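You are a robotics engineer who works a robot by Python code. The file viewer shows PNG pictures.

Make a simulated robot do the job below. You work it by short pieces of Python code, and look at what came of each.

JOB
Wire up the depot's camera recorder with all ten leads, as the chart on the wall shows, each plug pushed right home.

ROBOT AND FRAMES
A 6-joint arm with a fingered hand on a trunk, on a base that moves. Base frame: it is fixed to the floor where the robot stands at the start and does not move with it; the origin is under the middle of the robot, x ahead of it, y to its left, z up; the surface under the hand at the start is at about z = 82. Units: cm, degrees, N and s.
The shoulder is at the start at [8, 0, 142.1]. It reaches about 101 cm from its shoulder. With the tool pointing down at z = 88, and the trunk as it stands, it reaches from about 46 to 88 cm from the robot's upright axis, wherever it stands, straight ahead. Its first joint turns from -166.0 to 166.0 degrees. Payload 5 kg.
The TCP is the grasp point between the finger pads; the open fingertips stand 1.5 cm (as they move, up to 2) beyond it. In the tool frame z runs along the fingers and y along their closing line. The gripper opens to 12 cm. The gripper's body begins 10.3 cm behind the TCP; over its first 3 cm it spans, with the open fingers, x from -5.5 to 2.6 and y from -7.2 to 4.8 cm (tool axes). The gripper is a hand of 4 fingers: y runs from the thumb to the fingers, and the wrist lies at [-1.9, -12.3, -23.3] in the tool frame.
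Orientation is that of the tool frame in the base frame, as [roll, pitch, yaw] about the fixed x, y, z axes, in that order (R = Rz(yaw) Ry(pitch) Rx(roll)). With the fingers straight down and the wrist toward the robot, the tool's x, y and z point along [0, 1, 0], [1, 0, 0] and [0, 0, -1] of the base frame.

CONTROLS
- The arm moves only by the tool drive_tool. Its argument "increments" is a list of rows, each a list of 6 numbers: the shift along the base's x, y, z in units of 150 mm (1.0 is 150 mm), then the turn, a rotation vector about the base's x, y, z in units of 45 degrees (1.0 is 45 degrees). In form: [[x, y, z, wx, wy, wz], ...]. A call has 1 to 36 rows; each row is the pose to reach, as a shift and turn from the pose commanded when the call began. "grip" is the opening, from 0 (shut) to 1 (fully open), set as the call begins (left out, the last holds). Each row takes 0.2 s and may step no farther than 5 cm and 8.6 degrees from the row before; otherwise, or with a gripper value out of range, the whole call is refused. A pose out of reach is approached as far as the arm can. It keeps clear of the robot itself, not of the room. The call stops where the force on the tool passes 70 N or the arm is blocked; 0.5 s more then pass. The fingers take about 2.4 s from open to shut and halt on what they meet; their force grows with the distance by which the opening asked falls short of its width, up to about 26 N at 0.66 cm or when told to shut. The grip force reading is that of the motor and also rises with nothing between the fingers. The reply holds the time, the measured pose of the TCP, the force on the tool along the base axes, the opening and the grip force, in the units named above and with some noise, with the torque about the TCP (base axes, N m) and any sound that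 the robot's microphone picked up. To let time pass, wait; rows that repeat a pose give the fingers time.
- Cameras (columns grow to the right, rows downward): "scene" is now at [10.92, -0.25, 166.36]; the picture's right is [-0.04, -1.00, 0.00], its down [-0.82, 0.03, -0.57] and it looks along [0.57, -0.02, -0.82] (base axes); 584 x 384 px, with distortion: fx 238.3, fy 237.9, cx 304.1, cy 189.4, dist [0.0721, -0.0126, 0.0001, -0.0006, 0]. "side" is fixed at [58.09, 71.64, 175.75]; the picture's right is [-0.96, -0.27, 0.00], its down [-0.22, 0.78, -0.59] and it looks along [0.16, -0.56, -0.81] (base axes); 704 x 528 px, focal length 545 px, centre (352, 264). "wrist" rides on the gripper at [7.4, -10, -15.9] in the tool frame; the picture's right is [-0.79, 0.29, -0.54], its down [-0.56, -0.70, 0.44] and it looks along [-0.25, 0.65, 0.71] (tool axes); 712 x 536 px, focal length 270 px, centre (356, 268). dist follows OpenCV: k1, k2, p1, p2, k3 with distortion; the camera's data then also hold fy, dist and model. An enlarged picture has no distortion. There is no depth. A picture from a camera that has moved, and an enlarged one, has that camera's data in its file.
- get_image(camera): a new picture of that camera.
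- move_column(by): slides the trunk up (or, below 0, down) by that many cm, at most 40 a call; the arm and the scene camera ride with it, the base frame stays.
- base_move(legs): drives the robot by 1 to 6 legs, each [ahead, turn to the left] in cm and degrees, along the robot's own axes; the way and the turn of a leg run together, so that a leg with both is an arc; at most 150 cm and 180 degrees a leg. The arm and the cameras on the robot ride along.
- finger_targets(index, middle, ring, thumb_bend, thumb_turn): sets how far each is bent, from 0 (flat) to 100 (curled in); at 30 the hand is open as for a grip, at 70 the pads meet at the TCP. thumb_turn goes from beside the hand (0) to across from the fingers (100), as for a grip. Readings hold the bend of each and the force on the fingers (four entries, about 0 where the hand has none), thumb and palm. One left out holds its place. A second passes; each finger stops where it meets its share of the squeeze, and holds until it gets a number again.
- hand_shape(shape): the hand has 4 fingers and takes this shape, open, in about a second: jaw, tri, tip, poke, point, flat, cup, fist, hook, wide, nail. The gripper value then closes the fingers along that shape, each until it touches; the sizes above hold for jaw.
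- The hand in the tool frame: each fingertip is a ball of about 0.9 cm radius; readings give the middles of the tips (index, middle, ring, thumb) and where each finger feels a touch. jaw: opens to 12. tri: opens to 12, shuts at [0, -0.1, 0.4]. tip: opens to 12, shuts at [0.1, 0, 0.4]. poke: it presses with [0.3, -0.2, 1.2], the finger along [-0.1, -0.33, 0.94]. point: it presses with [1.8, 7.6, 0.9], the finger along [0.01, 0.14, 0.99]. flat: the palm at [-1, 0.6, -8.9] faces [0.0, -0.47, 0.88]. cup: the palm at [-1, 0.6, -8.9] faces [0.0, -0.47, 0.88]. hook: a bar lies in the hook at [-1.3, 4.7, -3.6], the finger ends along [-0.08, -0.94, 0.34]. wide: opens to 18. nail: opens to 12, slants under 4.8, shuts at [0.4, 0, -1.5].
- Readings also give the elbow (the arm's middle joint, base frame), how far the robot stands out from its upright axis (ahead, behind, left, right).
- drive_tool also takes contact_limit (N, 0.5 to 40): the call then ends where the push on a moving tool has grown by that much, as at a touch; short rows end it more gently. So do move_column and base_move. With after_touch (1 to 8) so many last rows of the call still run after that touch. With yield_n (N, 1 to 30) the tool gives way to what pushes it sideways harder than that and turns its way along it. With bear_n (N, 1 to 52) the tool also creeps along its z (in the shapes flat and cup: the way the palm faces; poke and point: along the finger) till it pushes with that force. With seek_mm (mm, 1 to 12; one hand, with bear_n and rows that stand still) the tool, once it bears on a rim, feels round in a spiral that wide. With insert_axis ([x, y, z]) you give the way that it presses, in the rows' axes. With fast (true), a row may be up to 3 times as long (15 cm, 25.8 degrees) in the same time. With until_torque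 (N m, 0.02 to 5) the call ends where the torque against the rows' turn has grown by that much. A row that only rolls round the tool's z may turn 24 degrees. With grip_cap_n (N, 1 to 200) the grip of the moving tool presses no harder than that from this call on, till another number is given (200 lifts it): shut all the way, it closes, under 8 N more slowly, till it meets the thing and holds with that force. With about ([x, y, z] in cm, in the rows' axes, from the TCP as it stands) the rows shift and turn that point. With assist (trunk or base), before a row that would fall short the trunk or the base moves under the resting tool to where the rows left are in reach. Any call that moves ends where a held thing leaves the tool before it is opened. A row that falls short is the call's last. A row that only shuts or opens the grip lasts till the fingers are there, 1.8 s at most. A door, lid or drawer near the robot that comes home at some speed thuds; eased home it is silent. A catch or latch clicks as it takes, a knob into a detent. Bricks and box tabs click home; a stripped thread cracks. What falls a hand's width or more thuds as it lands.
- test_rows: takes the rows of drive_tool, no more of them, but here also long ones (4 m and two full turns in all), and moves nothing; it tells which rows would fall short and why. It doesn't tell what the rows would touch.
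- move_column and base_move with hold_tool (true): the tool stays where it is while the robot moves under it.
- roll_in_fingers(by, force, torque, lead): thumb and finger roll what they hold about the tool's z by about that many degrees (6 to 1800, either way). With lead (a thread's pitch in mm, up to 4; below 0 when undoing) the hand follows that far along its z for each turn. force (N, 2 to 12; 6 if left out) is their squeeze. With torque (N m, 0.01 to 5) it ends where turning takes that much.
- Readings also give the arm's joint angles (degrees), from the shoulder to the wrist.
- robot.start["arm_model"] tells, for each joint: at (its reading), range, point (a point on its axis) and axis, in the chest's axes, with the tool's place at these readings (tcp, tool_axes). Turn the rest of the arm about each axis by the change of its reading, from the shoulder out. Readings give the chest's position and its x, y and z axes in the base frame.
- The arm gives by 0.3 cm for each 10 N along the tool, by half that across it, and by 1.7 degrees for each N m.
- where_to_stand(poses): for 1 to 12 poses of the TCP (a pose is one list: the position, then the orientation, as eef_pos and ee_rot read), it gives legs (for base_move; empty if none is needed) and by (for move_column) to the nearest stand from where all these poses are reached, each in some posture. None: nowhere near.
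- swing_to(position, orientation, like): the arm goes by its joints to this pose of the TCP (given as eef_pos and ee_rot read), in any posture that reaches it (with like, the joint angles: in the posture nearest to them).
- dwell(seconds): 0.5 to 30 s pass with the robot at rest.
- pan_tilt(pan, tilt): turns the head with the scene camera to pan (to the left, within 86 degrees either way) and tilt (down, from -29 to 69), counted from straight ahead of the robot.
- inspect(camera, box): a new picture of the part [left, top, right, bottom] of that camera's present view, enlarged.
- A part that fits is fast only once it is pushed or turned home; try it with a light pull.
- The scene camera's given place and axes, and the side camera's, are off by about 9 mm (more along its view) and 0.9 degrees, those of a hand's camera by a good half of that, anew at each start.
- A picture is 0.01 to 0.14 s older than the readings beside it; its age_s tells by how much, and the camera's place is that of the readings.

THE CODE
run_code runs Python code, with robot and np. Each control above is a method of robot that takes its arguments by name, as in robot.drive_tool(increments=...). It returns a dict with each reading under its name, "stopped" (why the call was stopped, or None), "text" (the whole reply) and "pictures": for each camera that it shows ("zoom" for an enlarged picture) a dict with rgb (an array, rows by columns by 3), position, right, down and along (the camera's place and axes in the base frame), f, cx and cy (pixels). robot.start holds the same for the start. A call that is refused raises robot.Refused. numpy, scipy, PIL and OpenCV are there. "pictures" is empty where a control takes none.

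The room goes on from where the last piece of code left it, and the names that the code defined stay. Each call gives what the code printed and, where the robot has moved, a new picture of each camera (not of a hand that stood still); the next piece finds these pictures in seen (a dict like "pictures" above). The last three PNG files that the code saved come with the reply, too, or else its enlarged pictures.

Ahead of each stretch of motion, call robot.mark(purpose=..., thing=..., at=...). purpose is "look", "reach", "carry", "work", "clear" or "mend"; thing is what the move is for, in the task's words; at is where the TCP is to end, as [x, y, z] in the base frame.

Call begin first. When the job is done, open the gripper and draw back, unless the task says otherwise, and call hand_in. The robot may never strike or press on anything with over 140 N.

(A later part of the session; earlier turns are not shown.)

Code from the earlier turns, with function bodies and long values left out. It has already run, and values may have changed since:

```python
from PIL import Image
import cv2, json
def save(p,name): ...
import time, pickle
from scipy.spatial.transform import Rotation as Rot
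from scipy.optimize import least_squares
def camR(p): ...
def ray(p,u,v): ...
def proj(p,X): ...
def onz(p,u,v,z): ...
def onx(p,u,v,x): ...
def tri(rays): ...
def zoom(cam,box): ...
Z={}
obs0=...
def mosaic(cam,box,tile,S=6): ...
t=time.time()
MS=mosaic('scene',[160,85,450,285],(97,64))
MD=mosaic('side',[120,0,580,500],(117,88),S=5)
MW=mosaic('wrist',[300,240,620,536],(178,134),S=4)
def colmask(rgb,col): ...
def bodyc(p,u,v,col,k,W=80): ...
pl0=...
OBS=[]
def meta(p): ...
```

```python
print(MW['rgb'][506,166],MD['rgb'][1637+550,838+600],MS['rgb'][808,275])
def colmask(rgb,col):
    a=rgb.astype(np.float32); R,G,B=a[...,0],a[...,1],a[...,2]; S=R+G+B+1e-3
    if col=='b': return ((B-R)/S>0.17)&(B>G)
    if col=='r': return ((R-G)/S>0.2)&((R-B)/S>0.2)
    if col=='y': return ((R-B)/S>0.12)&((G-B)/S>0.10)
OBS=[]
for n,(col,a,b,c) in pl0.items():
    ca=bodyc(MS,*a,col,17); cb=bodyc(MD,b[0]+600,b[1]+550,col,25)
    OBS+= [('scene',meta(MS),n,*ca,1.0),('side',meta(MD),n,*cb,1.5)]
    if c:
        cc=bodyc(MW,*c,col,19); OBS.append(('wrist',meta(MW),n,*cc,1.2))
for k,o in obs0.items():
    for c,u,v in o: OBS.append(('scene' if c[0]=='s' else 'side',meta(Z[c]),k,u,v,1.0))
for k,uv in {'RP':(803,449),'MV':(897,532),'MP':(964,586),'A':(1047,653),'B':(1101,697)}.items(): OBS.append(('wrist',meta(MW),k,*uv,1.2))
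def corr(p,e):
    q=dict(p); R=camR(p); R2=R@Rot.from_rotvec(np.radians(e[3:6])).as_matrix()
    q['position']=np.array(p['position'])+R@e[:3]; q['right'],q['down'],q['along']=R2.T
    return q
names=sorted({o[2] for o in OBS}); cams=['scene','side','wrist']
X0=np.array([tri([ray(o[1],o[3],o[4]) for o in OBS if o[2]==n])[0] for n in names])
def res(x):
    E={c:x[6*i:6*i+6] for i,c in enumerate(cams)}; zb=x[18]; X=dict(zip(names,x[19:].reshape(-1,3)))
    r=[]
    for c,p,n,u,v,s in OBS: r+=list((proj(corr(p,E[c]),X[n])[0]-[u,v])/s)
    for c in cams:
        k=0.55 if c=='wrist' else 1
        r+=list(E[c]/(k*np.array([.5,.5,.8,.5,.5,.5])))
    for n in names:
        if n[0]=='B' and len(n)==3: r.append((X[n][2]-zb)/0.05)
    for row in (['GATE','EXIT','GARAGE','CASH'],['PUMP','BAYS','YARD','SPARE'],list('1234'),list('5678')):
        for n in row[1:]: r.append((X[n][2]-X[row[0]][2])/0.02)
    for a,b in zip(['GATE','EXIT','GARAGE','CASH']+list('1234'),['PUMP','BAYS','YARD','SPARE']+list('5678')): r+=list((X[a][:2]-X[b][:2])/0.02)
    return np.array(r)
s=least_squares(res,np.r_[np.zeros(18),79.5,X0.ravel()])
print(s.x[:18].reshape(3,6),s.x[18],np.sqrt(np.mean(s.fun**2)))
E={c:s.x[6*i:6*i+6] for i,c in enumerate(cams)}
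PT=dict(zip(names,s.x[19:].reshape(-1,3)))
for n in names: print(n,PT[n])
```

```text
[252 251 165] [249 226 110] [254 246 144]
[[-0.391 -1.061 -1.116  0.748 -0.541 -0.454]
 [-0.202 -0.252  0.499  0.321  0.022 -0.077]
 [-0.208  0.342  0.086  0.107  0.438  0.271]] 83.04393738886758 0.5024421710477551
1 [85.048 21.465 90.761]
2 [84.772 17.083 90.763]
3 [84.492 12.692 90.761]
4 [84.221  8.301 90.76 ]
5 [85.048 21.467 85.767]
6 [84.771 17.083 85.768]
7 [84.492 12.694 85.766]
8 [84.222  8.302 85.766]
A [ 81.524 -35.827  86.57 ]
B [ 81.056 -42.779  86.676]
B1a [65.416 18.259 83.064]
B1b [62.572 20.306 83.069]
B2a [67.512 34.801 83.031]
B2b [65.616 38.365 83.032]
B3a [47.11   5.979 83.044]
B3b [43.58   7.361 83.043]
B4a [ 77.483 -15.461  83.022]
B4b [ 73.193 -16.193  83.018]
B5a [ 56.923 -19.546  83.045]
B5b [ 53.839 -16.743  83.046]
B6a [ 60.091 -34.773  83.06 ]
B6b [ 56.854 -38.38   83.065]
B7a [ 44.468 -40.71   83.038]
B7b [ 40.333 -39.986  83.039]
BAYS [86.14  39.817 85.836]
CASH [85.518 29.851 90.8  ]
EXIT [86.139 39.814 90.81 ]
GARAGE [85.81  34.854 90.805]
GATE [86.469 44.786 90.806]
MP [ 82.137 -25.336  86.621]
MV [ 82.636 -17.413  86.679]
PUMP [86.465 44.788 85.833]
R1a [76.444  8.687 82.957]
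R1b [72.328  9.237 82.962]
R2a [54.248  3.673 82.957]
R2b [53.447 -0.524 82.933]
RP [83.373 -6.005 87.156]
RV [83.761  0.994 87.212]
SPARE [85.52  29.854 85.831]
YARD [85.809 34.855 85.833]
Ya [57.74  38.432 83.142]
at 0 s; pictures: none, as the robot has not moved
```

```python
import itertools
from scipy.optimize import minimize
def boxpts(c,R,d): return np.array([c+R@(np.array(s)*np.array(d)/2) for s in itertools.product([-1,1],repeat=3)])
def Rz(a): return Rot.from_euler('z',a,degrees=True).as_matrix()
def Ry(a): return Rot.from_euler('y',a,degrees=True).as_matrix()
def Rx(a): return Rot.from_euler('x',a,degrees=True).as_matrix()
MSc,MDc,MWc=corr(MS,E['scene']),corr(MD,E['side']),corr(MW,E['wrist'])
def ortho(p,z,xr,yr,s=20):
    xs=np.arange(xr[1],xr[0],-1/s); ys=np.arange(yr[1],yr[0],-1/s)
    Xg,Yg=np.meshgrid(xs,ys,indexing='ij'); P=np.stack([Xg,Yg,np.full_like(Xg,z)],-1).reshape(-1,3)
    uv=proj(p,P).reshape(len(xs),len(ys),2).astype(np.float32)
    return cv2.remap(p['rgb'],uv[...,0],uv[...,1],cv2.INTER_CUBIC)
def crop(p,X,W=70,S=4):
    u,v=proj(p,X)[0]; 
    M=np.array([[S,0,-(u-W)*S],[0,S,-(v-W)*S]])
    q=dict(p); q['rgb']=cv2.warpAffine(p['rgb'],M,(int(2*W*S),int(2*W*S)),flags=cv2.INTER_CUBIC); q['f']=p['f']*S; q['cx']=(p['cx']-(u-W))*S; q['cy']=(p['cy']-(v-W))*S
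    return q
def drawbox(q,c,R,d,col=(0,255,0)):
    P=proj(q,boxpts(c,R,d)); 
    for i in range(8):
        for b in (1,2,4):
            if not i&b: cv2.line(q['rgb'],tuple(np.round(P[i]*16).astype(int)),tuple(np.round(P[i|b]*16).astype(int)),col,1,cv2.LINE_AA,4)
def contour(p,X,col,k):
    u,v=proj(p,X)[0].astype(int); W=int(3.5*p['f']/np.linalg.norm(X-p['position']))
    u0,v0=max(u-W,0),max(v-W,0)
    m=colmask(p['rgb'][v0:v+W,u0:u+W],col).astype(np.uint8)
    m=cv2.morphologyEx(m,cv2.MORPH_CLOSE,np.ones((3,3),np.uint8))
    mo=cv2.morphologyEx(m,cv2.MORPH_OPEN,cv2.getStructuringElement(cv2.MORPH_ELLIPSE,(k,k)))
    n,l,st,c=cv2.connectedComponentsWithStats(mo); i=1+np.argmin(np.linalg.norm(c[1:]-[u-u0,v-v0],axis=1))
    mm=cv2.dilate((l==i).astype(np.uint8),np.ones((7,7),np.uint8))
    cs=max(cv2.findContours(m*cv2.dilate(mm,np.ones((5,5),np.uint8)),cv2.RETR_EXTERNAL,cv2.CHAIN_APPROX_NONE)[0],key=len)[:,0]
    cs=cs[mm[cs[:,1],cs[:,0]]>0]
    return cs+[u0,v0]
def sdist(P,pts):
    h=cv2.convexHull(P.astype(np.float32),returnPoints=False)[:,0]; H=P[h]; e=np.roll(H,-1,0)-H
    n=np.stack([e[:,1],-e[:,0]],1); n/=np.linalg.norm(n,axis=1)[:,None]+1e-12
    n*=np.sign(((H-H.mean(0))*n).sum(1))[:,None]
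    return ((pts[:,None,:]-H[None])*n[None]).sum(2).max(1)+0.5
yaw0={'R1a':-92,'R1b':-95,'B1a':-125,'B1b':-135,'B2a':8,'B2b':5,'Ya':90,'B3a':-115,'B3b':-115,'R2a':175,'R2b':175,'B4a':-62,'B4b':-68,'B5a':-140,'B5b':-140,'B6a':-48,'B6b':-60,'B7a':-95,'B7b':-95}
FIT={}
for n in yaw0:
    col=pl0[n][0]; V=[(MSc,17),(MDc,25)]+([(MWc,19)] if pl0[n][3] else [])
    C=[contour(p,PT[n],col,k) for p,k in V]
    f=lambda x:np.concatenate([sdist(proj(p,boxpts(x[:3],Rz(x[3]),x[4:7])),c) for (p,k),c in zip(V,C)])
    s=least_squares(f,np.r_[PT[n],yaw0[n],3.2,2,1.4],loss='soft_l1',f_scale=0.7,diff_step=1e-4)
    FIT[n]=s.x; print(n,s.x)
ims=[]
for n in ['B2a','Ya','R2a']:
    row=[]
    for p,W in [(MSc,55),(MDc,88),(MWc,55)]:
        q=crop(p,PT[n],W,220/W); x=FIT[n]; drawbox(q,x[:3],Rz(x[3]),x[4:7]); row.append(q['rgb'][:439,:439])
    ims.append(np.hstack(row))
Image.fromarray(np.vstack(ims)).save('a.png')
```

```text
R1a [ 76.435   8.662  82.976 -93.448   2.727   1.175   1.133]
R1b [ 72.32    9.195  82.966 -99.747   2.727   1.154   1.157]
B1a [  65.368   18.265   83.182 -120.665    2.628    1.427    1.385]
B1b [  62.519   20.301   83.157 -128.376    2.636    1.421    1.393]
B2a [67.55  34.797 82.971 28.614  2.705  1.512  1.171]
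B2b [65.662 38.368 82.99  25.887  2.711  1.484  1.226]
Ya [57.792 38.516 83.06  90.144  2.852  2.129  0.916]
B3a [  47.111    5.961   83.039 -115.948    2.679    1.424    1.307]
B3b [  43.58     7.357   83.06  -113.345    2.674    1.443    1.313]
R2a [ 54.166   3.658  82.907 177.465   2.775   1.207   1.095]
R2b [ 53.37   -0.523  82.909 171.581   2.753   1.206   1.098]
B4a [ 77.51  -15.515  82.976 -62.575   2.712   1.477   1.256]
B4b [ 73.223 -16.261  82.949 -66.3     2.741   1.488   1.264]
B5a [  56.931  -19.578   83.011 -132.905    2.69     1.418    1.291]
B5b [  53.849  -16.745   83.035 -133.18     2.694    1.417    1.288]
B6a [ 60.115 -34.807  83.067 -51.733   2.705   1.243   1.478]
B6b [ 56.876 -38.395  83.072 -65.741   2.728   1.232   1.524]
B7a [ 44.495 -40.761  82.979 -94.956   2.729   1.51    1.3  ]
B7b [ 40.352 -40.038  82.975 -93.544   2.717   1.469   1.34 ]
at 0 s; pictures: a.png
```

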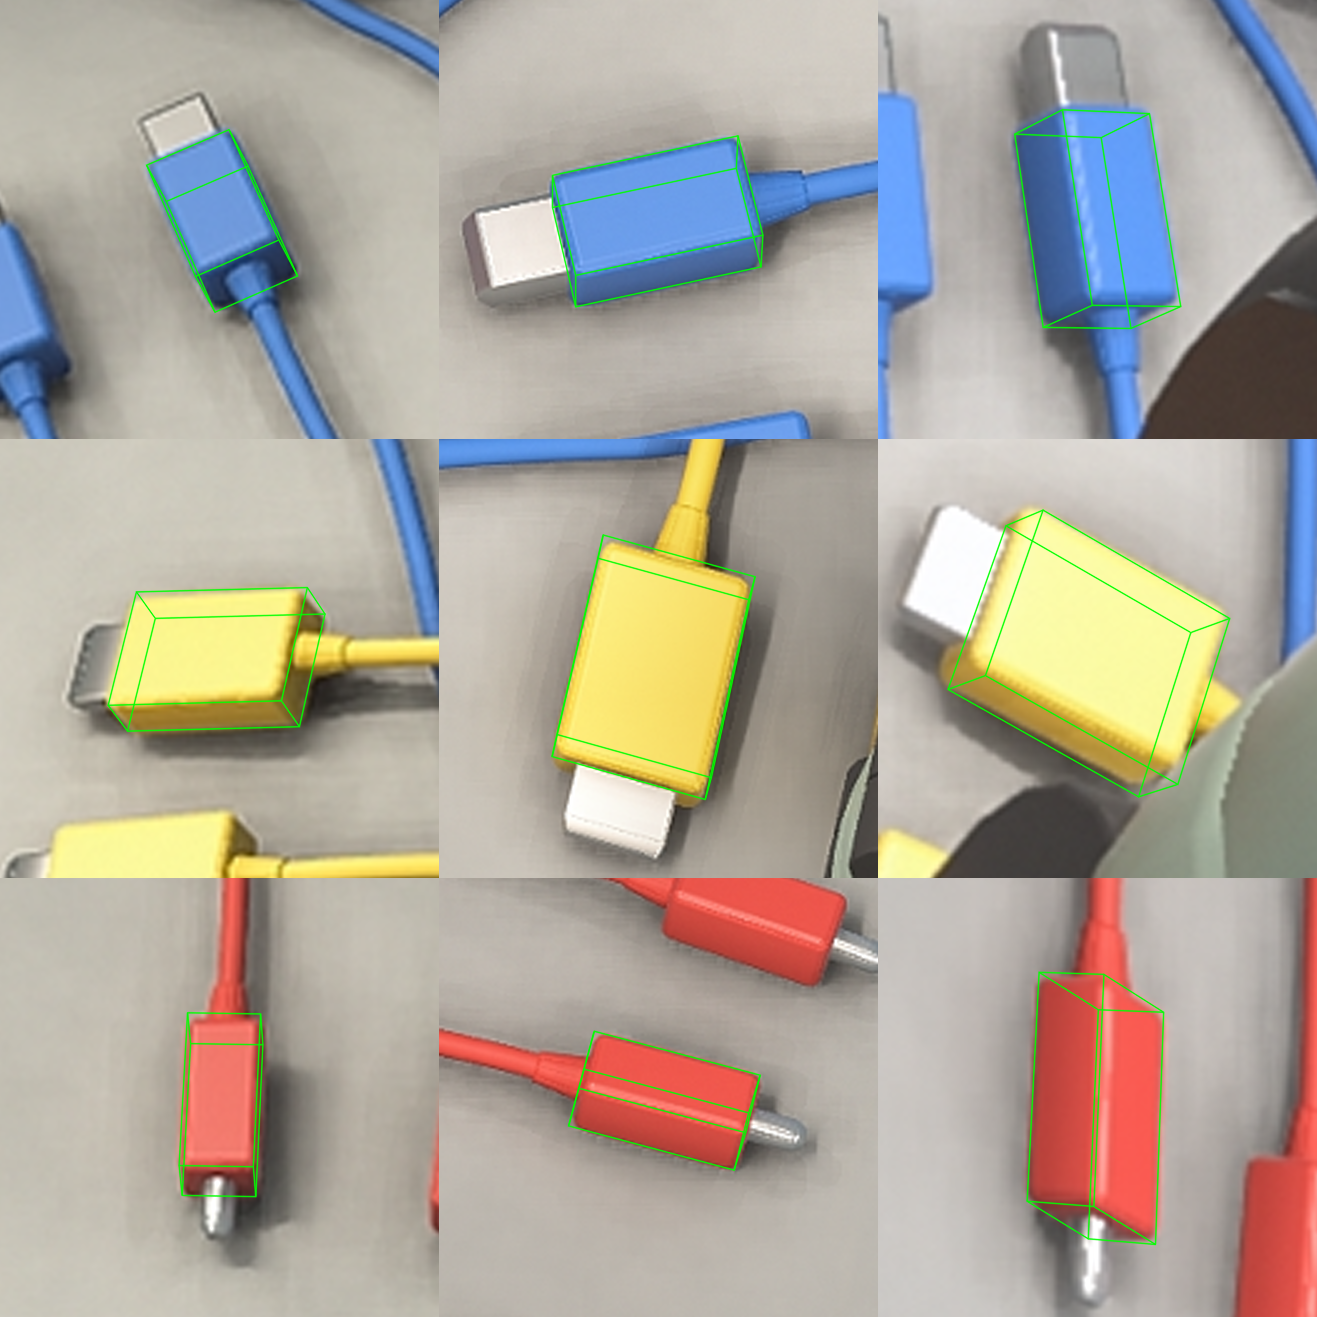

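```python
AM=robot.start['arm_model']
JI=[0,1,3,4,5,6]
q_at=np.array(AM['at'])[JI]; RNG=np.array(AM['range'])[JI]; JP=np.array(AM['point'])[JI]; JA=np.array(AM['axis'])[JI]; JA/=np.linalg.norm(JA,axis=1)[:,None]
T0p=np.array(AM['tcp']); T0R=np.array(AM['tool_axes']).T
def rodr(a,t):
    K=np.array([[0,-a[2],a[1]],[a[2],0,-a[0]],[-a[1],a[0],0]]); return np.eye(3)+np.sin(t)*K+(1-np.cos(t))*K@K
def fk(q,full=False):
    R=np.eye(3);p=np.zeros(3);pts=[];axs=[]
    for i in range(6):
        pts.append(R@JP[i]+p);axs.append(R@JA[i])
        Ri=rodr(JA[i],np.radians(q[i]-q_at[i])); p=p+R@(JP[i]-Ri@JP[i]); R=R@Ri
    if full: return R@T0p+p,R@T0R,np.array(pts),np.array(axs)
    return R@T0p+p,R@T0R
def ik(P,Rt,q0,chest,head=0,it=60):
    H=Rz(head); P=H.T@(np.array(P)-chest); Rt=H.T@Rt; q=np.array(q0,float)
    for _ in range(it):
        p,R,pts,axs=fk(q,True)
        e=np.r_[P-p,20*Rot.from_matrix(Rt@R.T).as_rotvec()]
        if np.linalg.norm(e)<0.01: break
        J=np.vstack([np.cross(axs,p-pts).T,20*axs.T])
        dq=np.degrees(J.T@np.linalg.solve(J@J.T+0.5*np.eye(6),e)); dq*=min(1,20/np.abs(dq).max())
        q=np.clip(q+dq,RNG[:,0],RNG[:,1])
    return q,np.linalg.norm(e)
def Rtool(psi,th,conv='A',roll=0):
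    R0=np.diag([1.,-1,-1]) if conv=='A' else np.diag([-1.,1,-1])
    return Rz(psi)@Rx(roll)@Ry(-th)@R0
robot.mark(purpose='reach',thing='first blue lead plug',at=[47.9,53.1,115.1])
r=robot.hand_shape(shape='tip'); print(r['text'])
save(zoom('side',[380,370,590,528]),'a.png'); save(robot.get_image(camera='wrist')['pictures']['wrist'],'b.png'); save(zoom('scene',[20,130,150,216]),'c.png')
```

```text
time_s: 0.9
eef_pos: [47.89, 53.15, 115.15]
ee_rot: [-179.9, 0.0, 90.0]
wrist_force: [-0.3, -0.3, 1.2]
ft_torque: [-0.03, 0.0, 0.03]
width: 11.62
grip_force: 0.1
shape: tip
bend: [32.0, 90.0, 94.0, 30.0, 97.0]
finger forces: [0.0, 0.0, 0.1, 0.0, 0.0, 0.1]
fingertips: [[0.11, 6.39, 0.58], [-1.23, -0.41, -5.11], [-3.3, -0.89, -6.41], [-0.01, -6.98, 0.28]]
joint angles: [-61.7, 45.9, 0.0, 90.7, -35.0, -112.5, 41.0]
elbow: [23.04, 27.83, 116.22]
trunk travel left (down, up): [-70.0, 14.0]
robot x, y, heading: [-0.14, -0.2, -0.1]
stands out: [55.5, 29.6, 62.2, 33.8]
chest position: [0.01, 0.0, 142.14]
chest axes: [[1.0, 0.0, 0.0], [0.0, 1.0, -0.0002], [0.0, 0.0002, 1.0]]
head pan, tilt: [-2.1, 55.2]
at 1 s; pictures: scene, wrist, side, a.png, b.png, c.png
```

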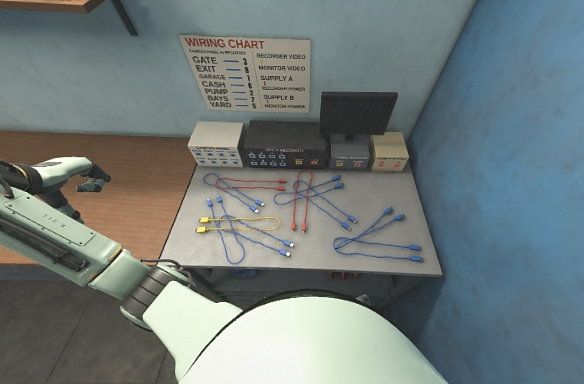

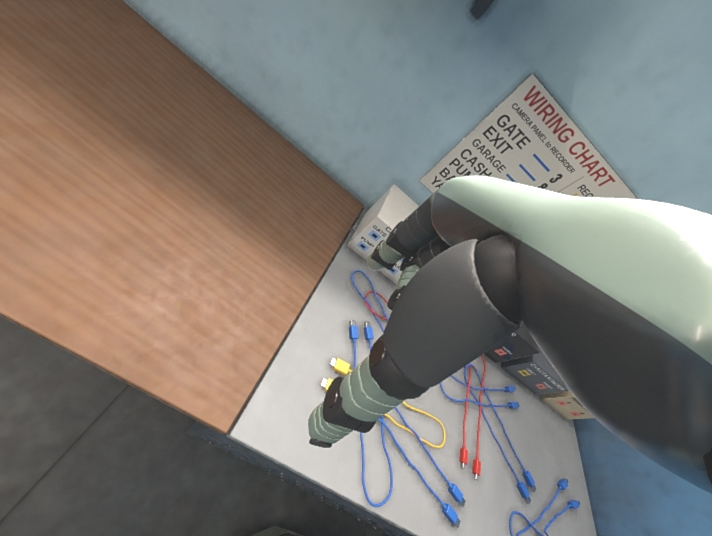

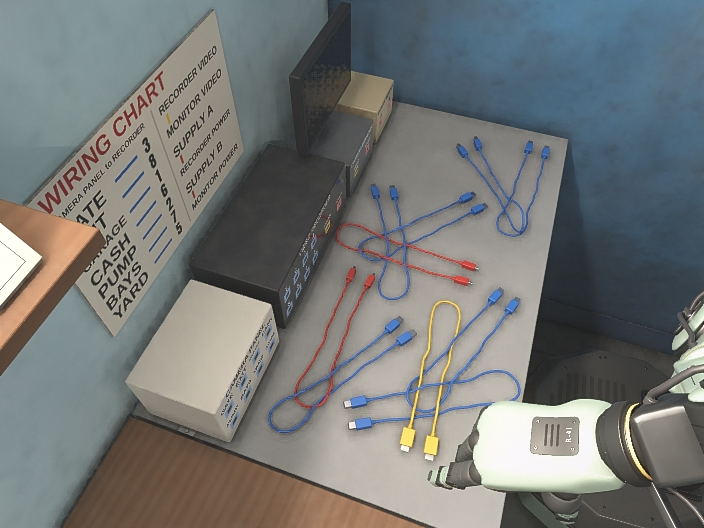

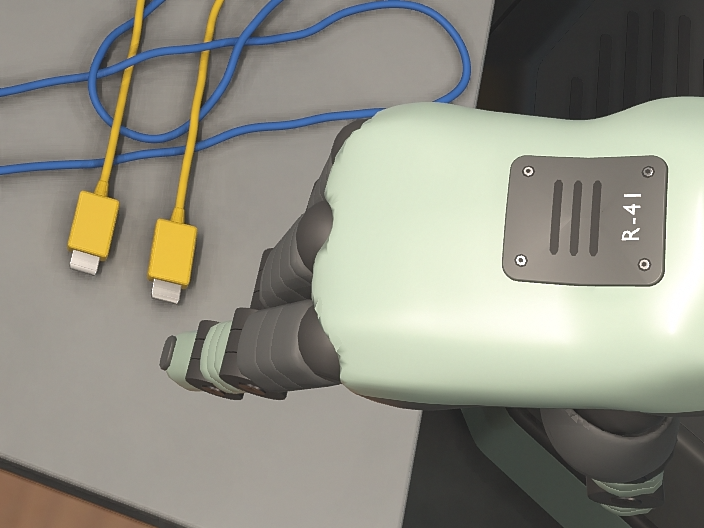

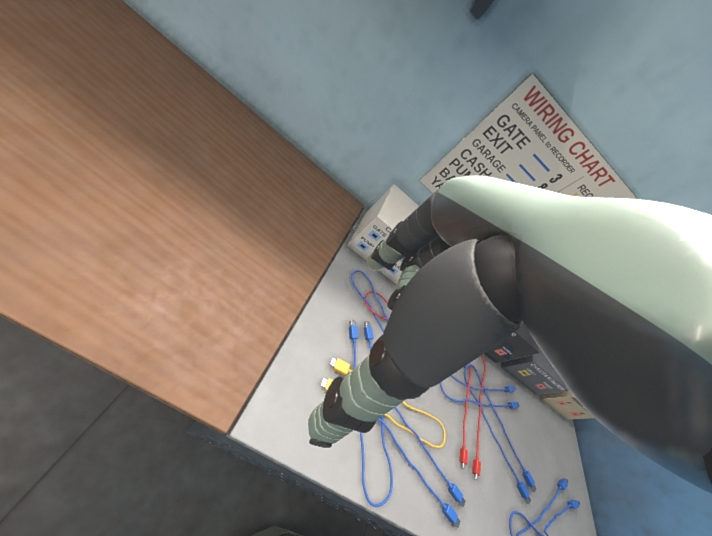

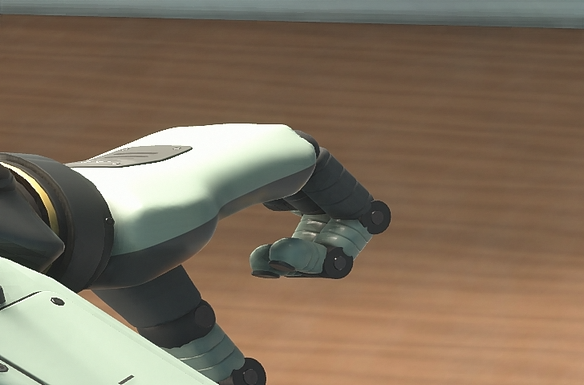

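```python
rng=np.random.default_rng(0)
# closed-form-ish IK: wrist centre first, then both wrist flips
WC_tool=T0R.T@(JP[4]-T0p); print(WC_tool)
def iks(P,Rt,chest,head=0):
    out=[]
    H=Rz(head); w=H.T@(np.array(P)+Rt@WC_tool-chest)
    a=-np.degrees(np.arctan2(w[1],w[0]-8))
    for q4,q5 in [(0,-60),(0,60),(90,-60),(-90,60),(-90,-60),(90,60)]:
        for q6 in (-90,90):
            q,e=ik(P,Rt,[a,50,50,q4,q5,q6],chest,head,40)
            if e<0.05 and not any(np.abs(q-o).max()<3 for o in out): out.append(q)
        if len(out)>=2: break
    return out
FIT['Yb']=np.r_[53.6,38.9,82.9,92,2.8,2.1,1.0]
t=time.time()
for cz in (125,140):
    ch=np.array([0,0,cz]); print('chest',cz)
    for n in ['PUMP','YARD','5','8','RP','MV','B']:
        print(' ',n,[np.round(q).astype(int).tolist() for q in iks(PT[n]-[2,0,0],Rtool(-3.7,30),ch)])
    for n in ['R1a','B1b','B2a','Ya','B3b','R2a','B4a','B5a','B6a','B7b']:
        print(' ',n,[np.round(q).astype(int).tolist() for q in iks(FIT[n][:3],Rtool(FIT[n][3],30),ch)])
print(time.time()-t)
for uv in [(1672,1125),(20,1070),(235,478),(1500,520)]: print(onz(MSc,*uv,82.35))
for uv in [(180,367),(470,376),(505,372),(990,385),(1023,425),(1255,428),(1293,432),(1484,436)]:
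    o,d=ray(MSc,*uv); nrm=Rz(-3.7)@[1,0,0]; print(o+d*((PT['5']-o)@nrm)/(d@nrm))
```

```text
[ -1.943 -12.29  -23.3  ]
chest 125
  PUMP []
  YARD []
  5 [[-29, 61, 29, -46, -90, 133], [-29, 61, 30, 134, 90, -47]]
  8 [[-19, 45, 61, -45, -94, 115], [-19, 45, 61, 135, 94, -65]]
  RP [[-7, 39, 75, -42, -91, 101], [-7, 39, 75, 138, 91, -79]]
  MV [[4, 37, 77, -37, -86, 93], [4, 37, 78, 143, 86, -87]]
  B [[27, 46, 61, -25, -68, 78], [27, 46, 61, 155, 68, -102]]
  R1a []
  B1b []
  B2a [[-43, 32, 81, -43, -93, 104], [-43, 32, 81, 137, 93, -76]]
  Ya [[-34, 16, 108, 0, -77, 44]]
  B3b []
  R2a []
  B4a []
  B5a []
  B6a [[17, 30, 85, -49, -107, 116], [17, 30, 85, 131, 107, -64]]
  B7b []
chest 140
  PUMP []
  YARD []
  5 []
  8 [[-19, 48, 30, -48, -74, 135], [-19, 48, 30, 133, 74, -45]]
  RP [[-7, 36, 55, -44, -74, 116], [-7, 36, 55, 136, 74, -64]]
  MV [[4, 34, 58, -40, -68, 107], [4, 34, 58, 140, 68, -73]]
  B [[27, 48, 32, -35, -44, 94], [27, 48, 32, 145, 44, -86]]
  R1a []
  B1b []
  B2a [[-43, 30, 59, -45, -76, 121], [-43, 30, 59, 135, 76, -59]]
  Ya [[-34, 10, 89, 0, -53, 44]]
  B3b []
  R2a [[9, 34, 52, 37, -114, -79], [9, 34, 52, -143, 114, 101]]
  B4a []
  B5a []
  B6a [[17, 27, 64, -46, -91, 134], [17, 27, 64, 134, 91, -46]]
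  B7b [[31, 22, 72, -44, -113, 152], [31, 22, 72, 136, 113, -28]]
4.4260029792785645
[ 34.913 -47.656  82.35 ]
[40.715 50.569 82.35 ]
[88.011 48.53  82.35 ]
[ 80.956 -50.599  82.35 ]
[86.721 47.344 95.686]
[85.377 26.554 95.549]
[85.208 23.952 96.034]
[ 82.996 -10.254  96.004]
[ 82.825 -12.902  92.07 ]
[ 81.753 -29.483  92.403]
[ 81.573 -32.264  92.096]
[ 80.697 -45.812  92.212]
at 1 s; pictures: none, as the robot has not moved
```

```python
def _pl(p):
    d=p-JP[1]; h=np.array([np.cos(np.radians(-q_at[0])),np.sin(np.radians(-q_at[0])),0]); return np.array([d@h,d[2]])
_e=_pl(JP[2]);_w=_pl(JP[4]); L1=np.linalg.norm(_e);L2=np.linalg.norm(_w-_e)
a1=np.degrees(np.arctan2(_e[1],_e[0])); a2=np.degrees(np.arctan2((_w-_e)[1],(_w-_e)[0]))
def wrap(a): return (a+180)%360-180
def sang(a,b,ax):
    a=a-ax*(a@ax);b=b-ax*(b@ax); return np.degrees(np.arctan2(np.cross(a,b)@ax,a@b))
def aik(P,Rt,chest,head=0):
    H=Rz(head); P=H.T@(np.array(P,float)-chest); Rt=H.T@Rt
    w=P+Rt@WC_tool-JP[1]; r=np.hypot(w[0],w[1]); D=np.hypot(r,w[2])
    c=(D*D-L1*L1-L2*L2)/(2*L1*L2)
    if abs(c)>1: return []
    b=np.degrees(np.arccos(c)); u=np.degrees(np.arctan2(w[2],r)-np.arctan2(L2*np.sin(np.radians(b)),L1+L2*c))
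    q1=-np.degrees(np.arctan2(w[1],w[0])); q2=q_at[1]-(u-a1); q3=q_at[2]+b-(a2-a1)
    R3=rodr(JA[0],np.radians(q1-q_at[0]))@rodr(JA[1],np.radians(q2-q_at[1]))@rodr(JA[2],np.radians(q3-q_at[2]))
    M=R3.T@Rt@T0R.T; h=M@JA[5]; m=np.degrees(np.arccos(np.clip(h@JA[3],-1,1))); out=[]
    for q5 in (-m,m):
        R5=rodr(JA[4],np.radians(q5-q_at[4])); d4=sang(R5@JA[5],h,JA[3]); R45=rodr(JA[3],np.radians(d4))@R5
        d6=sang(JA[4],R45.T@M@JA[4],JA[5])
        out.append(np.array([q1,q2,q3,wrap(q_at[3]+d4),q5,wrap(q_at[5]+d6)]))
    return out
def marg(q): return np.minimum(q-RNG[:,0],RNG[:,1]-q).min()
print(L1,L2,aik(robot.start['eef_pos'],Rot.from_euler('xyz',robot.start['ee_rot'],degrees=True).as_matrix(),np.array([0,0,142.14])))
def table(conv,th,bx,items):
    print(conv,th,'bx',bx)
    for n,P,psi in items:
        s=''
        for cz in range(106,157,5):
            Q=aik(P,Rtool(psi,th,conv),np.array([bx,0,cz]))
            s+=' '+(''.join(('-+'[i] if marg(q)>4 else '.') for i,q in enumerate(Q)) if Q else '  ')
        print('%7s'%n,s)
items=[(n,PT[n]-[1.5,0,0],-3.7) for n in ['PUMP','YARD','5','8','RP','MV','B']]+[(n,FIT[n][:3],FIT[n][3]) for n in ['R1a','B1b','B2b','Yb','B3b','R2a','B4a','B5a','B6a','B7b']]
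print('       ',' '.join('%2d'%(z%100) for z in range(106,157,5)))
table('B',45,0,items);table('A',30,6,items)
```

```text
40.90118539671795 34.20608269751901 [array([ -61.629,   45.804,   90.345,  -34.817, -112.28 ,   41.195]), array([ -61.629,   45.804,   90.345,  145.191,  112.28 , -138.806])]
         6 11 16 21 26 31 36 41 46 51 56
B 45 bx 0
   PUMP  -+ -+ -+ -+ -+ -+               
   YARD  -+ -+ -+ -+ -+ -+ -+ -+         
      5  -+ -+ -+ -+ -+ -+ -+ -+ -+      
      8  -+ -+ -+ -+ -+ -+ -+ -+ -+      
     RP  -+ -+ -+ -+ -+ -+ -+ -+ -+      
     MV  -+ -+ -+ -+ -+ -+ -+ -+         
      B                                  
    R1a  -. -. -. -. -. -. -. -+         
    B1b  .. .. .. .. .. -+               
    B2b  -+ -+ -+ -+ -+ -+ -+ -+ -+ -+   
     Yb  .. .. .. .. .. .. .. .+         
    B3b  .. .. .. .. .. .. .. .. .. .. ..
    R2a  .. .. .. .. .. .. ..            
    B4a  -. -. -. -. -. -. -. -. -. -.   
    B5a  .. .. .. .. .. .. .. .. .. -. -+
    B6a  .. .. .. .. .. .. .. .. -+ -+ -+
    B7b  .. .. .. .. .. .. .. .. .. .. ..
A 30 bx 6
   PUMP                                  
   YARD                                  
      5  -+ -+ -+ -+ -+ -+ -+            
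      8  -+ .. .. .. .. -+ -+ -+ -+      
     RP  .. .. .. .. .. .. .. -+ -+ -+ -+
     MV  -+ .. .. .. .. .. -+ -+ -+ -+ -+
      B  -+ -+ -+ -+ -+ -+ -+ -+ -+      
    R1a                                  
    B1b  .. .. .. .. -.                  
    B2b  .. .. .. .. .. .. .. -+ -+ -+   
     Yb  .. .. .. .. .. .. .. .. .. .. ..
    B3b  .. .. .. .. .. .. .. .. .. .. ..
    R2a  .. .. .. .. .. .. .. .. .. ..   
    B4a  .. .. .. .. -+ .+               
    B5a  .. .. .. .. .. .. .. ..         
    B6a  .. .. .. .. .. .. .. .. .. .. -+
    B7b  .. .. .. .. .. .. .. .. .. .. ..
at 1 s; pictures: none, as the robot has not moved
```

```python
st=r
def pose(s): return np.array(s['eef_pos'],float),Rot.from_euler('xyz',s['ee_rot'],degrees=True).as_matrix()
P,R=pose(st)
zs=corr(zoom('scene',[60,145,130,200]),E['scene']); zd=corr(zoom('side',[405,410,525,500]),E['side']); zw=corr(zoom('wrist',[345,190,485,330]),E['wrist'])
for z in (zs,zd,zw):
    z['rgb']=z['rgb'].copy()
    for t in st['fingertips']:
        X=P+R@np.array(t); uv=proj(z,X)[0]; cv2.circle(z['rgb'],tuple(np.round(uv).astype(int)),int(0.9*z['f']/((X-z['position'])@z['along'])),(255,0,0),1)
save(zs,'a.png');save(zd,'b.png');save(zw,'c.png')
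def feas(P,Rt,bx,cz,by=0,head=0):
    Q=aik(P,Rt,np.array([bx,by,cz]),head); return max([marg(q) for q in Q]+[-99])
def table2(conv,th,items):
    print(conv,th)
    for n,P,psi in items:
        s=''
        for bx in (-24,-16,-8,0,6):
            ok=[cz for cz in range(106,157) if feas(P,Rtool(psi,th,conv),bx,cz)>4]
            s+='  %3d-%3d'%(min(ok),max(ok)) if ok else '     .   '
        print('%7s'%n,s)
items=[(n,PT[n]-[1.5,0,0],-3.7) for n in ['PUMP','YARD','5','8','RP','MV','MP','A','B']]+[(n,FIT[n][:3],FIT[n][3]) for n in ['R1a','R1b','B1b','B2b','Yb','B3b','R2a','B4a','B5a','B6a','B7b']]
table2('B',35,items);table2('A',20,items)
```

```text
B 35
   PUMP      .        .        .     106-125  106-139
   YARD      .        .        .     106-138  106-147
      5      .        .     106-128  106-145  106-153
      8      .        .     106-132  106-147  106-155
     RP      .        .     106-130  106-147  106-155
     MV      .        .     106-116  106-140  106-149
     MP      .        .        .     106-132  106-143
      A      .        .        .        .     106-130
      B      .        .        .        .        .   
    R1a      .        .     106-134  106-147  106-154
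    R1b      .     106-116  106-138  106-149  141-155
    B1b      .        .     106-128  135-142  146-149
    B2b      .     106-124  106-141  106-152  139-156
     Yb      .        .     106-125  137-141  147-149
    B3b   137-151  152-156     .        .     121-126
    R2a      .        .     132-134     .        .   
    B4a      .     106-130  106-145  106-155  141-156
    B5a   106-124  106-142  137-153  152-156     .   
    B6a   106-135  106-147  106-155  144-156  152-156
    B7b   106-156  146-156  155-156     .        .   
A 20
   PUMP      .        .        .        .        .   
   YARD      .        .        .        .        .   
      5      .        .        .     106-112  106-135
      8      .        .        .     106-136  106-147
     RP      .        .     106-125  106-145  106-154
     MV      .        .     106-128  106-146  106-155
     MP      .        .     106-126  106-145  106-154
      A      .        .     106-116  106-141  106-150
      B      .        .        .     106-136  106-147
    R1a      .        .        .        .        .   
    R1b      .        .        .        .     106-116
    B1b      .        .        .     106-121  135-137
    B2b      .     106-111  106-135  106-145  141-151
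     Yb   106-142  106-152  142-156  153-156     .   
    B3b      .     135-136     .        .        .   
    R2a      .     106-125  138-143  152-154     .   
    B4a      .        .        .        .     106-131
    B5a      .        .        .     135-136  146-146
    B6a      .     106-115  106-138  143-150  152-156
    B7b      .     127-134  145-147  155-155     .
at 1 s; pictures: a.png, b.png, c.png
```

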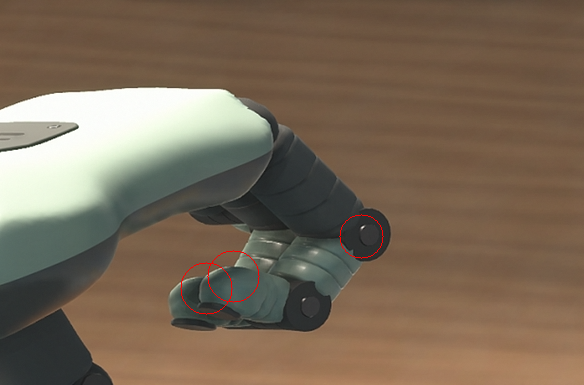

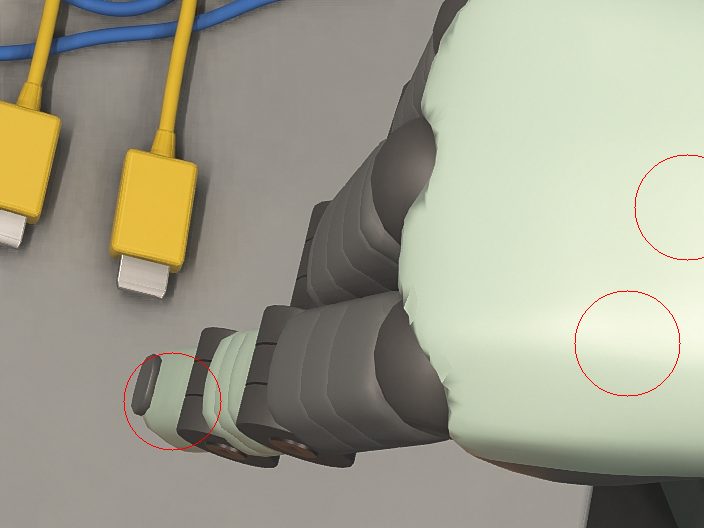

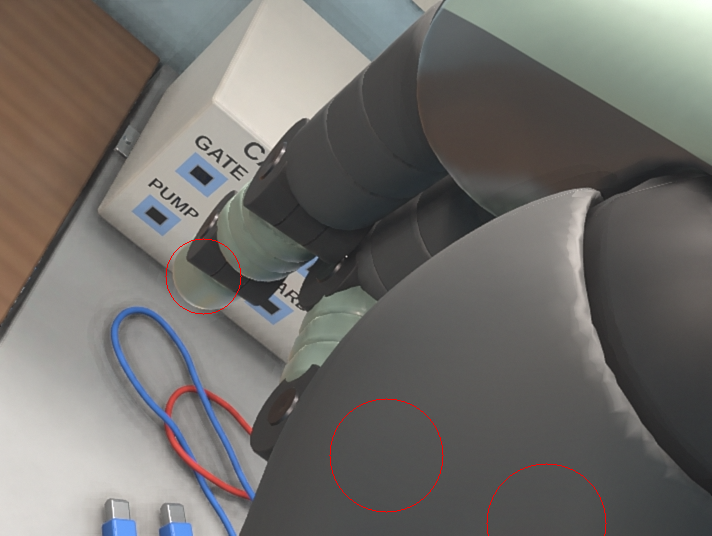

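```python
def ontool(p,u,v,xt):
    o,d=ray(p,u,v); o=R.T@(o-P); d=R.T@d; return o+d*(xt-o[0])/d[0]
pts={}
for n,uv,xt in [('tip',(227,292),-3.3),('DIP',(310,306),-4.3),('PIP',(368,235),-4.5),('MCP',(262,128),-4.6),('palm',(262,150),-5.5)]:
    pts[n]=ontool(zs,*uv,xt); print(n,pts[n])
off=np.array([-3.3,-0.89,-6.41])-pts['tip']; print(off)
for th in (25,30,35,40,45):
    c,s=np.cos(np.radians(th)),np.sin(np.radians(th))
    print(th,{n:(round(-(p+off)[0]*c+((p+off)[2]+0.9)*s,2), round(-(p+off)[0]*s-(p+off)[2]*c,1)) for n,p in pts.items()})
def table3(conv,th,items,bxs,roll=0):
    print(conv,th,bxs)
    for n,P_,psi in items:
        s=''
        for bx in bxs:
            ok=[]
            for cz in range(106,157):
                Q=aik(P_,Rtool(psi,th,conv,roll),np.array([bx,0,cz]))
                if Q and marg(Q[0])>4:
                    el=fk(Q[0],True)[2][2]+[bx,0,cz]
                    if el[2]>94 or el[0]<22: ok.append(cz)
            s+='  %3d-%3d'%(min(ok),max(ok)) if ok else '     .   '
        print('%7s'%n,s)
items=[(n,PT[n]-[1.5,0,0],-3.7) for n in ['PUMP','BAYS','YARD','GATE','5','8','RP','MV','MP']]+[(n,FIT[n][:3],FIT[n][3]) for n in FIT]
table3('B',40,items,(-20,-15,-10,-5,0,3,6))
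```

```text
tip [-3.3   -1.474 -6.278]
DIP [-4.3   -0.611 -4.24 ]
PIP [-4.5    2.873 -3.788]
MCP [-4.6    2.952 -9.478]
palm [-5.5    1.612 -9.874]
[-0.     0.584 -0.132]
25 {'tip': (np.float64(0.66), np.float64(7.2)), 'DIP': (np.float64(2.43), np.float64(5.8)), 'PIP': (np.float64(2.8), np.float64(5.5)), 'MCP': (np.float64(0.49), np.float64(10.7)), 'palm': (np.float64(1.14), np.float64(11.4))}
30 {'tip': (np.float64(0.1), np.float64(7.2)), 'DIP': (np.float64(1.99), np.float64(5.9)), 'PIP': (np.float64(2.39), np.float64(5.6)), 'MCP': (np.float64(-0.37), np.float64(10.6)), 'palm': (np.float64(0.21), np.float64(11.4))}
35 {'tip': (np.float64(-0.46), np.float64(7.1)), 'DIP': (np.float64(1.53), np.float64(6.0)), 'PIP': (np.float64(1.95), np.float64(5.8)), 'MCP': (np.float64(-1.23), np.float64(10.5)), 'palm': (np.float64(-0.72), np.float64(11.4))}
40 {'tip': (np.float64(-1.01), np.float64(7.0)), 'DIP': (np.float64(1.06), np.float64(6.1)), 'PIP': (np.float64(1.51), np.float64(5.9)), 'MCP': (np.float64(-2.07), np.float64(10.3)), 'palm': (np.float64(-1.64), np.float64(11.2))}
45 {'tip': (np.float64(-1.56), np.float64(6.9)), 'DIP': (np.float64(0.59), np.float64(6.1)), 'PIP': (np.float64(1.05), np.float64(6.0)), 'MCP': (np.float64(-2.91), np.float64(10.0)), 'palm': (np.float64(-2.55), np.float64(11.0))}
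B 40 (-20, -15, -10, -5, 0, 3, 6)
   PUMP      .        .        .        .     127-128  123-135  121-141
   BAYS      .        .        .     106-120  123-135  121-141  119-145
   YARD      .        .        .     127-128  122-140  120-144  118-149
   GATE      .        .        .        .     127-133  124-140  122-146
      5      .        .     106-125  122-138  119-147  117-151  115-154
      8      .        .     106-130  121-141  118-149  116-153  115-156
     RP      .        .     106-127  122-140  119-148  117-152  116-155
     MV      .        .        .     125-132  121-142  119-146  118-150
     MP      .        .        .     106-117  124-134  122-140  120-144
    R1a      .        .     106-127  121-137  117-145  116-148  125-152
    R1b      .     106-116  106-131  119-140  117-147  127-150  138-153
    B1a      .        .     106-118  124-132  128-140  137-144  143-147
    B1b      .        .     106-114  125-129  132-138  138-142  144-146
    B2a      .     106-126  121-137  117-145  115-151  130-154  139-156
    B2b      .     106-130  120-140  117-147  114-152  131-155  139-156
     Ya      .        .        .        .     129-131  136-138  142-143
    B3a   135-148  146-153  153-156     .        .        .        .   
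    B3b   143-152  151-156     .        .        .        .     114-130
    R2a      .        .     117-123  135-135  144-144     .        .   
    R2b      .        .     125-125  137-137     .        .        .   
    B4a   106-119  106-133  119-142  116-149  113-155  132-156  140-156
    B4b   106-131  106-141  116-148  114-153  135-156  142-156  147-156
    B5a   106-131  106-141  124-148  141-154  150-156  154-156     .   
    B5b   106-137  117-145  138-152  148-156  155-156     .        .   
    B6a   106-143  106-149  114-153  135-156  144-156  148-156  151-156
    B6b   106-146  106-151  113-155  139-156  146-156  150-156  152-156
    B7a   106-155  138-156  146-156  152-156  156-156     .        .   
    B7b   138-156  146-156  152-156  156-156     .        .        .   
     Yb      .        .     117-119  124-125  138-138  143-143  147-148
at 1 s; pictures: none, as the robot has not moved
```

```python
for n in ['B3b','B7b','B1b','Ya','R2a','B5a']:
    for bx,cz in [(0,156),(0,140),(-10,156),(-10,140)]:
        print(n,bx,cz,[np.round(q).astype(int).tolist() for q in aik(FIT[n][:3],Rtool(FIT[n][3],45,'B'),np.array([bx,0,cz]))])
```

```text
B3b 0 156 [[-41, 84, 62, -82, -127, -17], [-41, 84, 62, 98, 127, 163]]
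B3b 0 140 [[-41, 89, 96, -110, -123, -65], [-41, 89, 96, 70, 123, 115]]
B3b -10 156 [[-33, 68, 39, -58, -107, 22], [-33, 68, 39, 122, 107, -158]]
B3b -10 140 [[-33, 77, 81, -84, -125, -33], [-33, 77, 81, 96, 125, 147]]
B7b 0 156 [[49, 96, 76, 2, -116, -59], [49, 96, 76, -178, 116, 121]]
B7b 0 140 [[49, 100, 108, 4, -152, -57], [49, 100, 108, -176, 152, 123]]
B7b -10 156 [[38, 85, 63, -7, -93, -54], [38, 85, 63, 173, 93, 126]]
B7b -10 140 [[38, 90, 97, -10, -131, -60], [38, 90, 97, 170, 131, 120]]
B1b 0 156 []
B1b 0 140 []
B1b -10 156 []
B1b -10 140 []
Ya 0 156 []
Ya 0 140 []
Ya -10 156 []
Ya -10 140 []
R2a 0 156 []
R2a 0 140 [[-14, 44, 22, -27, -115, 90], [-14, 44, 22, 153, 115, -90]]
R2a -10 156 []
R2a -10 140 []
B5a 0 156 [[0, 61, 25, -56, -85, 32], [0, 61, 25, 124, 85, -148]]
B5a 0 140 [[0, 74, 76, -68, -117, -25], [0, 74, 76, 112, 117, 155]]
B5a -10 156 []
B5a -10 140 [[0, 56, 46, -56, -93, 19], [0, 56, 46, 124, 93, -161]]
at 1 s; pictures: none, as the robot has not moved
```

```python
def aik(P,Rt,chest,head=0):
    H=Rz(head); P=H.T@(np.array(P,float)-chest); Rt=H.T@Rt
    w=P+Rt@WC_tool-JP[1]; r=np.hypot(w[0],w[1]); D=np.hypot(r,w[2])
    c=(D*D-L1*L1-L2*L2)/(2*L1*L2)
    if abs(c)>1: return []
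    b=np.degrees(np.arccos(c)); u=np.degrees(np.arctan2(w[2],r)-np.arctan2(L2*np.sin(np.radians(b)),L1+L2*c))
    q1=-np.degrees(np.arctan2(w[1],w[0])); q2=q_at[1]+(u-a1); q3=q_at[2]+b-(a2-a1)
    R3=rodr(JA[0],np.radians(q1-q_at[0]))@rodr(JA[1],np.radians(q2-q_at[1]))@rodr(JA[2],np.radians(q3-q_at[2]))
    M=R3.T@Rt@T0R.T; h=M@JA[5]; m=np.degrees(np.arccos(np.clip(h@JA[3],-1,1))); out=[]
    for q5 in (-m,m):
        R5=rodr(JA[4],np.radians(q5-q_at[4])); d4=sang(R5@JA[5],h,JA[3]); R45=rodr(JA[3],np.radians(d4))@R5
        d6=sang(JA[4],R45.T@M@JA[4],JA[5])
        out.append(np.array([q1,q2,q3,wrap(q_at[3]+d4),q5,wrap(q_at[5]+d6)]))
    return out
q=aik(FIT['B3b'][:3],Rtool(-113,45,'B'),np.array([0,0,150]))[0]; print(q,fk(q)[0]+[0,0,150],FIT['B3b'][:3])
def table3(conv,th,items,bxs,roll=0):
    print(conv,th,bxs)
    for n,P_,psi in items:
        s=''
        for bx in bxs:
            ok=[]
            for cz in range(106,157):
                Q=aik(P_,Rtool(psi,th,conv,roll),np.array([bx,0,cz]))
                if Q and marg(Q[0])>4 and Q[0][2]>15:
                    el=fk(Q[0],True)[2][2]+[bx,0,cz]
                    if el[2]>94 or el[0]<22: ok.append(cz)
            s+='  %3d-%3d'%(min(ok),max(ok)) if ok else '     .   '
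        print('%7s'%n,s)
table3('B',45,items,(-15,-10,-5,0,3,6))
table3('B',45,[(n,PT[n]-[1.5,0,0],-3.7) for n in ['RP','MP','A','B']],(-5,0,3,6),roll=-45)
table3('A',30,items+[(n,PT[n]-[1.5,0,0],-3.7) for n in ['A','B']],(-10,-5,0,3,6))
```

```text
[-40.846   4.175  77.445 -53.037 -99.024  47.736] [43.574  7.363 83.06 ] [43.58   7.357 83.06 ]
B 45 (-15, -10, -5, 0, 3, 6)
   PUMP      .        .     106-115  112-131  117-137  120-142
   BAYS      .        .     107-125  117-137  120-142  123-146
   YARD      .     106-114  112-131  120-141  123-145  126-149
   GATE      .        .     106-120  107-136  114-142  118-147
      5      .     111-129  119-140  125-147  127-151  129-155
      8   106-116  114-133  121-142  126-150  128-153  130-156
     RP   106-107  110-131  119-141  124-149  127-153  129-156
     MV      .     106-121  114-135  121-143  123-147  126-151
     MP      .        .     106-126  116-137  119-141  122-145
    R1a      .     110-123  118-135  124-142  126-146  128-150
    R1b   106-109  113-128  120-137  125-144  127-148  129-151
    B1a      .     106-109  116-127  125-136  129-140  133-144
    B1b      .        .     122-124  130-134  134-138  138-142
    B2a   114-129  121-139  126-146  129-152  131-154  132-156
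    B2b   117-133  123-141  127-148  130-153  132-155  133-156
     Ya      .        .     123-123  131-131  133-135  135-138
    B3a   120-151  126-155  131-156  136-156  138-156  141-156
    B3b   123-154  129-156  134-156  139-156  141-156  144-156
    R2a      .        .        .        .        .        .   
    R2b      .        .        .        .        .        .   
    B4a   118-134  124-142  128-149  131-154  132-156  133-156
    B4b   122-141  127-148  130-153  133-156  134-156  134-156
    B5a   120-138  125-145  129-151  132-156  133-156  134-156
    B5b   122-142  126-149  130-154  132-156  133-156  134-156
    B6a   106-149  106-154  110-156  115-156  118-156  122-156
    B6b   106-151  106-155  108-156  113-156  116-156  119-156
    B7a   106-156  106-156  106-156  107-156  109-156  111-156
    B7b   106-156  106-156  106-156  106-156  111-156  115-156
     Yb      .        .        .     134-135  136-138  137-140
B 45 (-5, 0, 3, 6)
     RP   119-147  124-154  127-156  129-156
     MP   116-143  122-151  125-154  127-156
      A   109-136  118-145  121-149  124-153
      B   106-127  112-139  116-144  120-147
A 30 (-10, -5, 0, 3, 6)
   PUMP      .        .        .        .        .   
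   BAYS      .        .        .        .        .   
   YARD      .        .        .        .        .   
   GATE      .        .        .        .        .   
      5      .        .     106-126  112-133  117-139
      8      .     109-130  118-141  122-145  125-149
     RP   106-128  116-140  122-149  125-153  128-156
     MV   108-130  118-142  124-149  126-153  129-156
     MP   107-129  117-141  123-149  126-152  128-156
    R1a      .        .        .        .        .   
    R1b      .        .        .        .        .   
    B1a      .        .        .        .        .   
    B1b      .        .        .        .        .   
    B2a   120-139  124-145  127-150  129-152  130-155
    B2b   118-136  123-143  126-148  127-150  129-152
     Ya   112-154  117-156  121-156  123-156  126-156
    B3a      .        .     150-150  153-153  155-156
    B3b      .        .     153-154  155-156     .   
    R2a   130-130  137-140  142-147  145-151  147-154
    R2b   131-133  138-142  143-149  146-152  148-155
    B4a      .        .        .     124-125  129-133
    B4b      .        .     125-126  131-133  135-138
    B5a      .        .        .        .        .   
    B5b      .        .        .        .        .   
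    B6a   119-138  125-146  128-152  130-155  132-156
    B6b   120-134  124-142  127-149  129-152  130-155
    B7a   134-135  138-142  141-147  142-149  142-152
    B7b   138-142  141-147  142-151  143-153  142-155
     Yb   107-156  112-156  116-156  118-156  121-156
      A   106-122  113-136  120-145  124-149  126-153
      B      .     108-131  117-141  121-146  124-149
at 1 s; pictures: none, as the robot has not moved
```

```python
ZD=82.35; PIN=np.array([0.08,0,0.4]); HEAD=-3.7
def upd(s):
    global st; st=s; return s
def RT(v): return Rtool(v[3],v[4],'B',v[5])
def v2pose(v):
    R_=RT(v); return np.array(v[:3])-R_@PIN,R_
def pose2v(P_,R_,near):
    f=lambda a:Rot.from_matrix(Rtool(a[0],a[1],'B',a[2]).T@R_).as_rotvec()
    a=least_squares(f,near).x; return np.r_[P_+R_@PIN,a]
ANG=np.array([-90.,0,0])
def cur():
    return pose2v(*pose(st),ANG)
def path(wps,dl=3.5,da=7.0,rad=4.0,v0=None):
    W=[cur() if v0 is None else np.array(v0,float)]+[np.array(w,float) for w in wps]
    def ln(a,b): return max(np.linalg.norm(v2pose(a)[0]-v2pose(b)[0])/dl,np.linalg.norm((a-b)[3:])/da,1e-6)
    pts=[W[0]]
    for i in range(1,len(W)-1):
        a,b,c=W[i-1],W[i],W[i+1]
        fa=min(0.5,rad/max(np.linalg.norm((a-b)[:3]),1e-6)); fc=min(0.5,rad/max(np.linalg.norm((c-b)[:3]),1e-6))
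        A=b+(a-b)*fa; C=b+(c-b)*fc
        pts+=list(np.linspace(pts[-1],A,12)[1:])
        pts+=[(1-t)**2*A+2*t*(1-t)*b+t*t*C for t in np.linspace(0,1,12)[1:]]
    pts+=list(np.linspace(pts[-1],W[-1],12)[1:]); pts=np.array(pts)
    S=np.r_[0,np.cumsum([ln(a,b) for a,b in zip(pts[:-1],pts[1:])])]
    L=S[-1]; n=int(np.ceil(L+min(2,L))); n=max(n,1)
    w=np.minimum(1,np.minimum(np.arange(n)+1,np.arange(n)[::-1]+0.7)/2.4); s=np.cumsum(w)/w.sum()*L
    return np.array([np.interp(s,S,pts[:,k]) for k in range(6)]).T
def rows(V):
    P0,R0=pose(st); out=[]
    for v in V:
        P_,R_=v2pose(v); out.append(list((P_-P0)/15)+list(np.degrees(Rot.from_matrix(R_@R0.T).as_rotvec())/45))
    return out
def check(V,cz=None,show=False):
    ch=np.array(st['chest position'],float)
    if cz is not None: ch[2]=cz
    qs=[];q0=np.array(st['joint angles'])[JI]
    for v in V:
        Q=aik(*v2pose(v),ch)
        if not Q: print('unreachable',v); return False
        q0=min(Q,key=lambda q:np.abs(q-q0).sum()); qs.append(q0)
    qs=np.array(qs); m=min(marg(q) for q in qs); el=min(fk(q,True)[2][2][2] for q in qs)+ch[2]
    print('rows',len(V),'margin %.1f'%m,'elbow z %.0f'%el,'max dq',np.abs(np.diff(qs,axis=0)).max().round() if len(V)>1 else 0,'end',qs[-1].round())
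    if show: print(qs.round())
    return m>1
def brief(s):
    snd=[l for l in s['text'].split('\n') if not any(l.startswith(k) for k in ['time_s','eef_pos','ee_rot','wrist_force','ft_torque','width','grip_force','shape','bend','finger forces','fingertips','joint angles','elbow','trunk travel','robot x','stands out','chest','head pan'])]
    print('t',s['time_s'],'v',cur().round(2),'F',s['wrist_force'],'w',s['width'],'gf',s['grip_force'],'cz',s['chest position'][2],'stop',s['stopped'],snd)
def go(wps,grip=None,dl=3.5,da=7.0,rad=4.0,hold=0,**kw):
    global ANG
    V=path(wps,dl,da,rad)
    if hold: V=np.vstack([V]+[V[-1:]]*hold)
    if not check(V): raise RuntimeError('path')
    if grip is not None: kw['grip']=grip
    for i in range(0,len(V),36):
        s=upd(robot.drive_tool(increments=rows(V[i:i+36]),**kw)); ANG=V[i:i+36][-1][3:].copy(); brief(s)
        if s['stopped']: break
    return s
def graspv(c,psi,th=45,back=0.2,dz=0): 
    p=np.array(c[:3])-back*(Rz(psi)@[1,0,0]); return np.array([p[0],p[1],ZD+0.95+dz,psi,th,0])
v0=cur(); print(v0); v0[2]-=9
g=graspv(FIT['B2b'],FIT['B2b'][3],dz=4)
V=path([g+[-3,0,5,0,0,0],g],v0=v0); check(V,133,True)
```

```text
[ 47.889  53.23  114.75  -90.     -0.     -0.1  ]
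rows 21 margin 3.2 elbow z 97 max dq 11.0 end [ -23.   24.   87.   42.  -72. -108.]
[[ -61.   46.   91.  -34. -112.   38.]
 [ -60.   45.   92.  -32. -110.   32.]
 [ -59.   43.   93.  -30. -108.   26.]
 [ -57.   42.   94.  -28. -106.   19.]
 [ -56.   41.   95.  -25. -104.   12.]
 [ -55.   39.   97.  -23. -102.    5.]
 [ -53.   37.   98.  -21. -100.   -2.]
 [ -52.   36.   99.  -18.  -98.   -9.]
 [ -50.   34.  101.  -15.  -95.  -16.]
 [ -48.   32.  102.  -11.  -93.  -23.]
 [ -46.   30.  103.   -7.  -90.  -31.]
 [ -44.   29.  104.   -3.  -88.  -38.]
 [ -42.   27.  105.    2.  -85.  -46.]
 [ -39.   25.  105.    7.  -83.  -55.]
 [ -36.   24.  105.   13.  -81.  -63.]
 [ -33.   23.  104.   19.  -80.  -72.]
 [ -30.   22.  102.   26.  -79.  -82.]
 [ -27.   22.   99.   33.  -78.  -92.]
 [ -24.   23.   93.   40.  -76. -103.]
 [ -23.   23.   89.   41.  -74. -107.]
 [ -23.   24.   87.   42.  -72. -108.]]
at 1 s; pictures: none, as the robot has not moved
```

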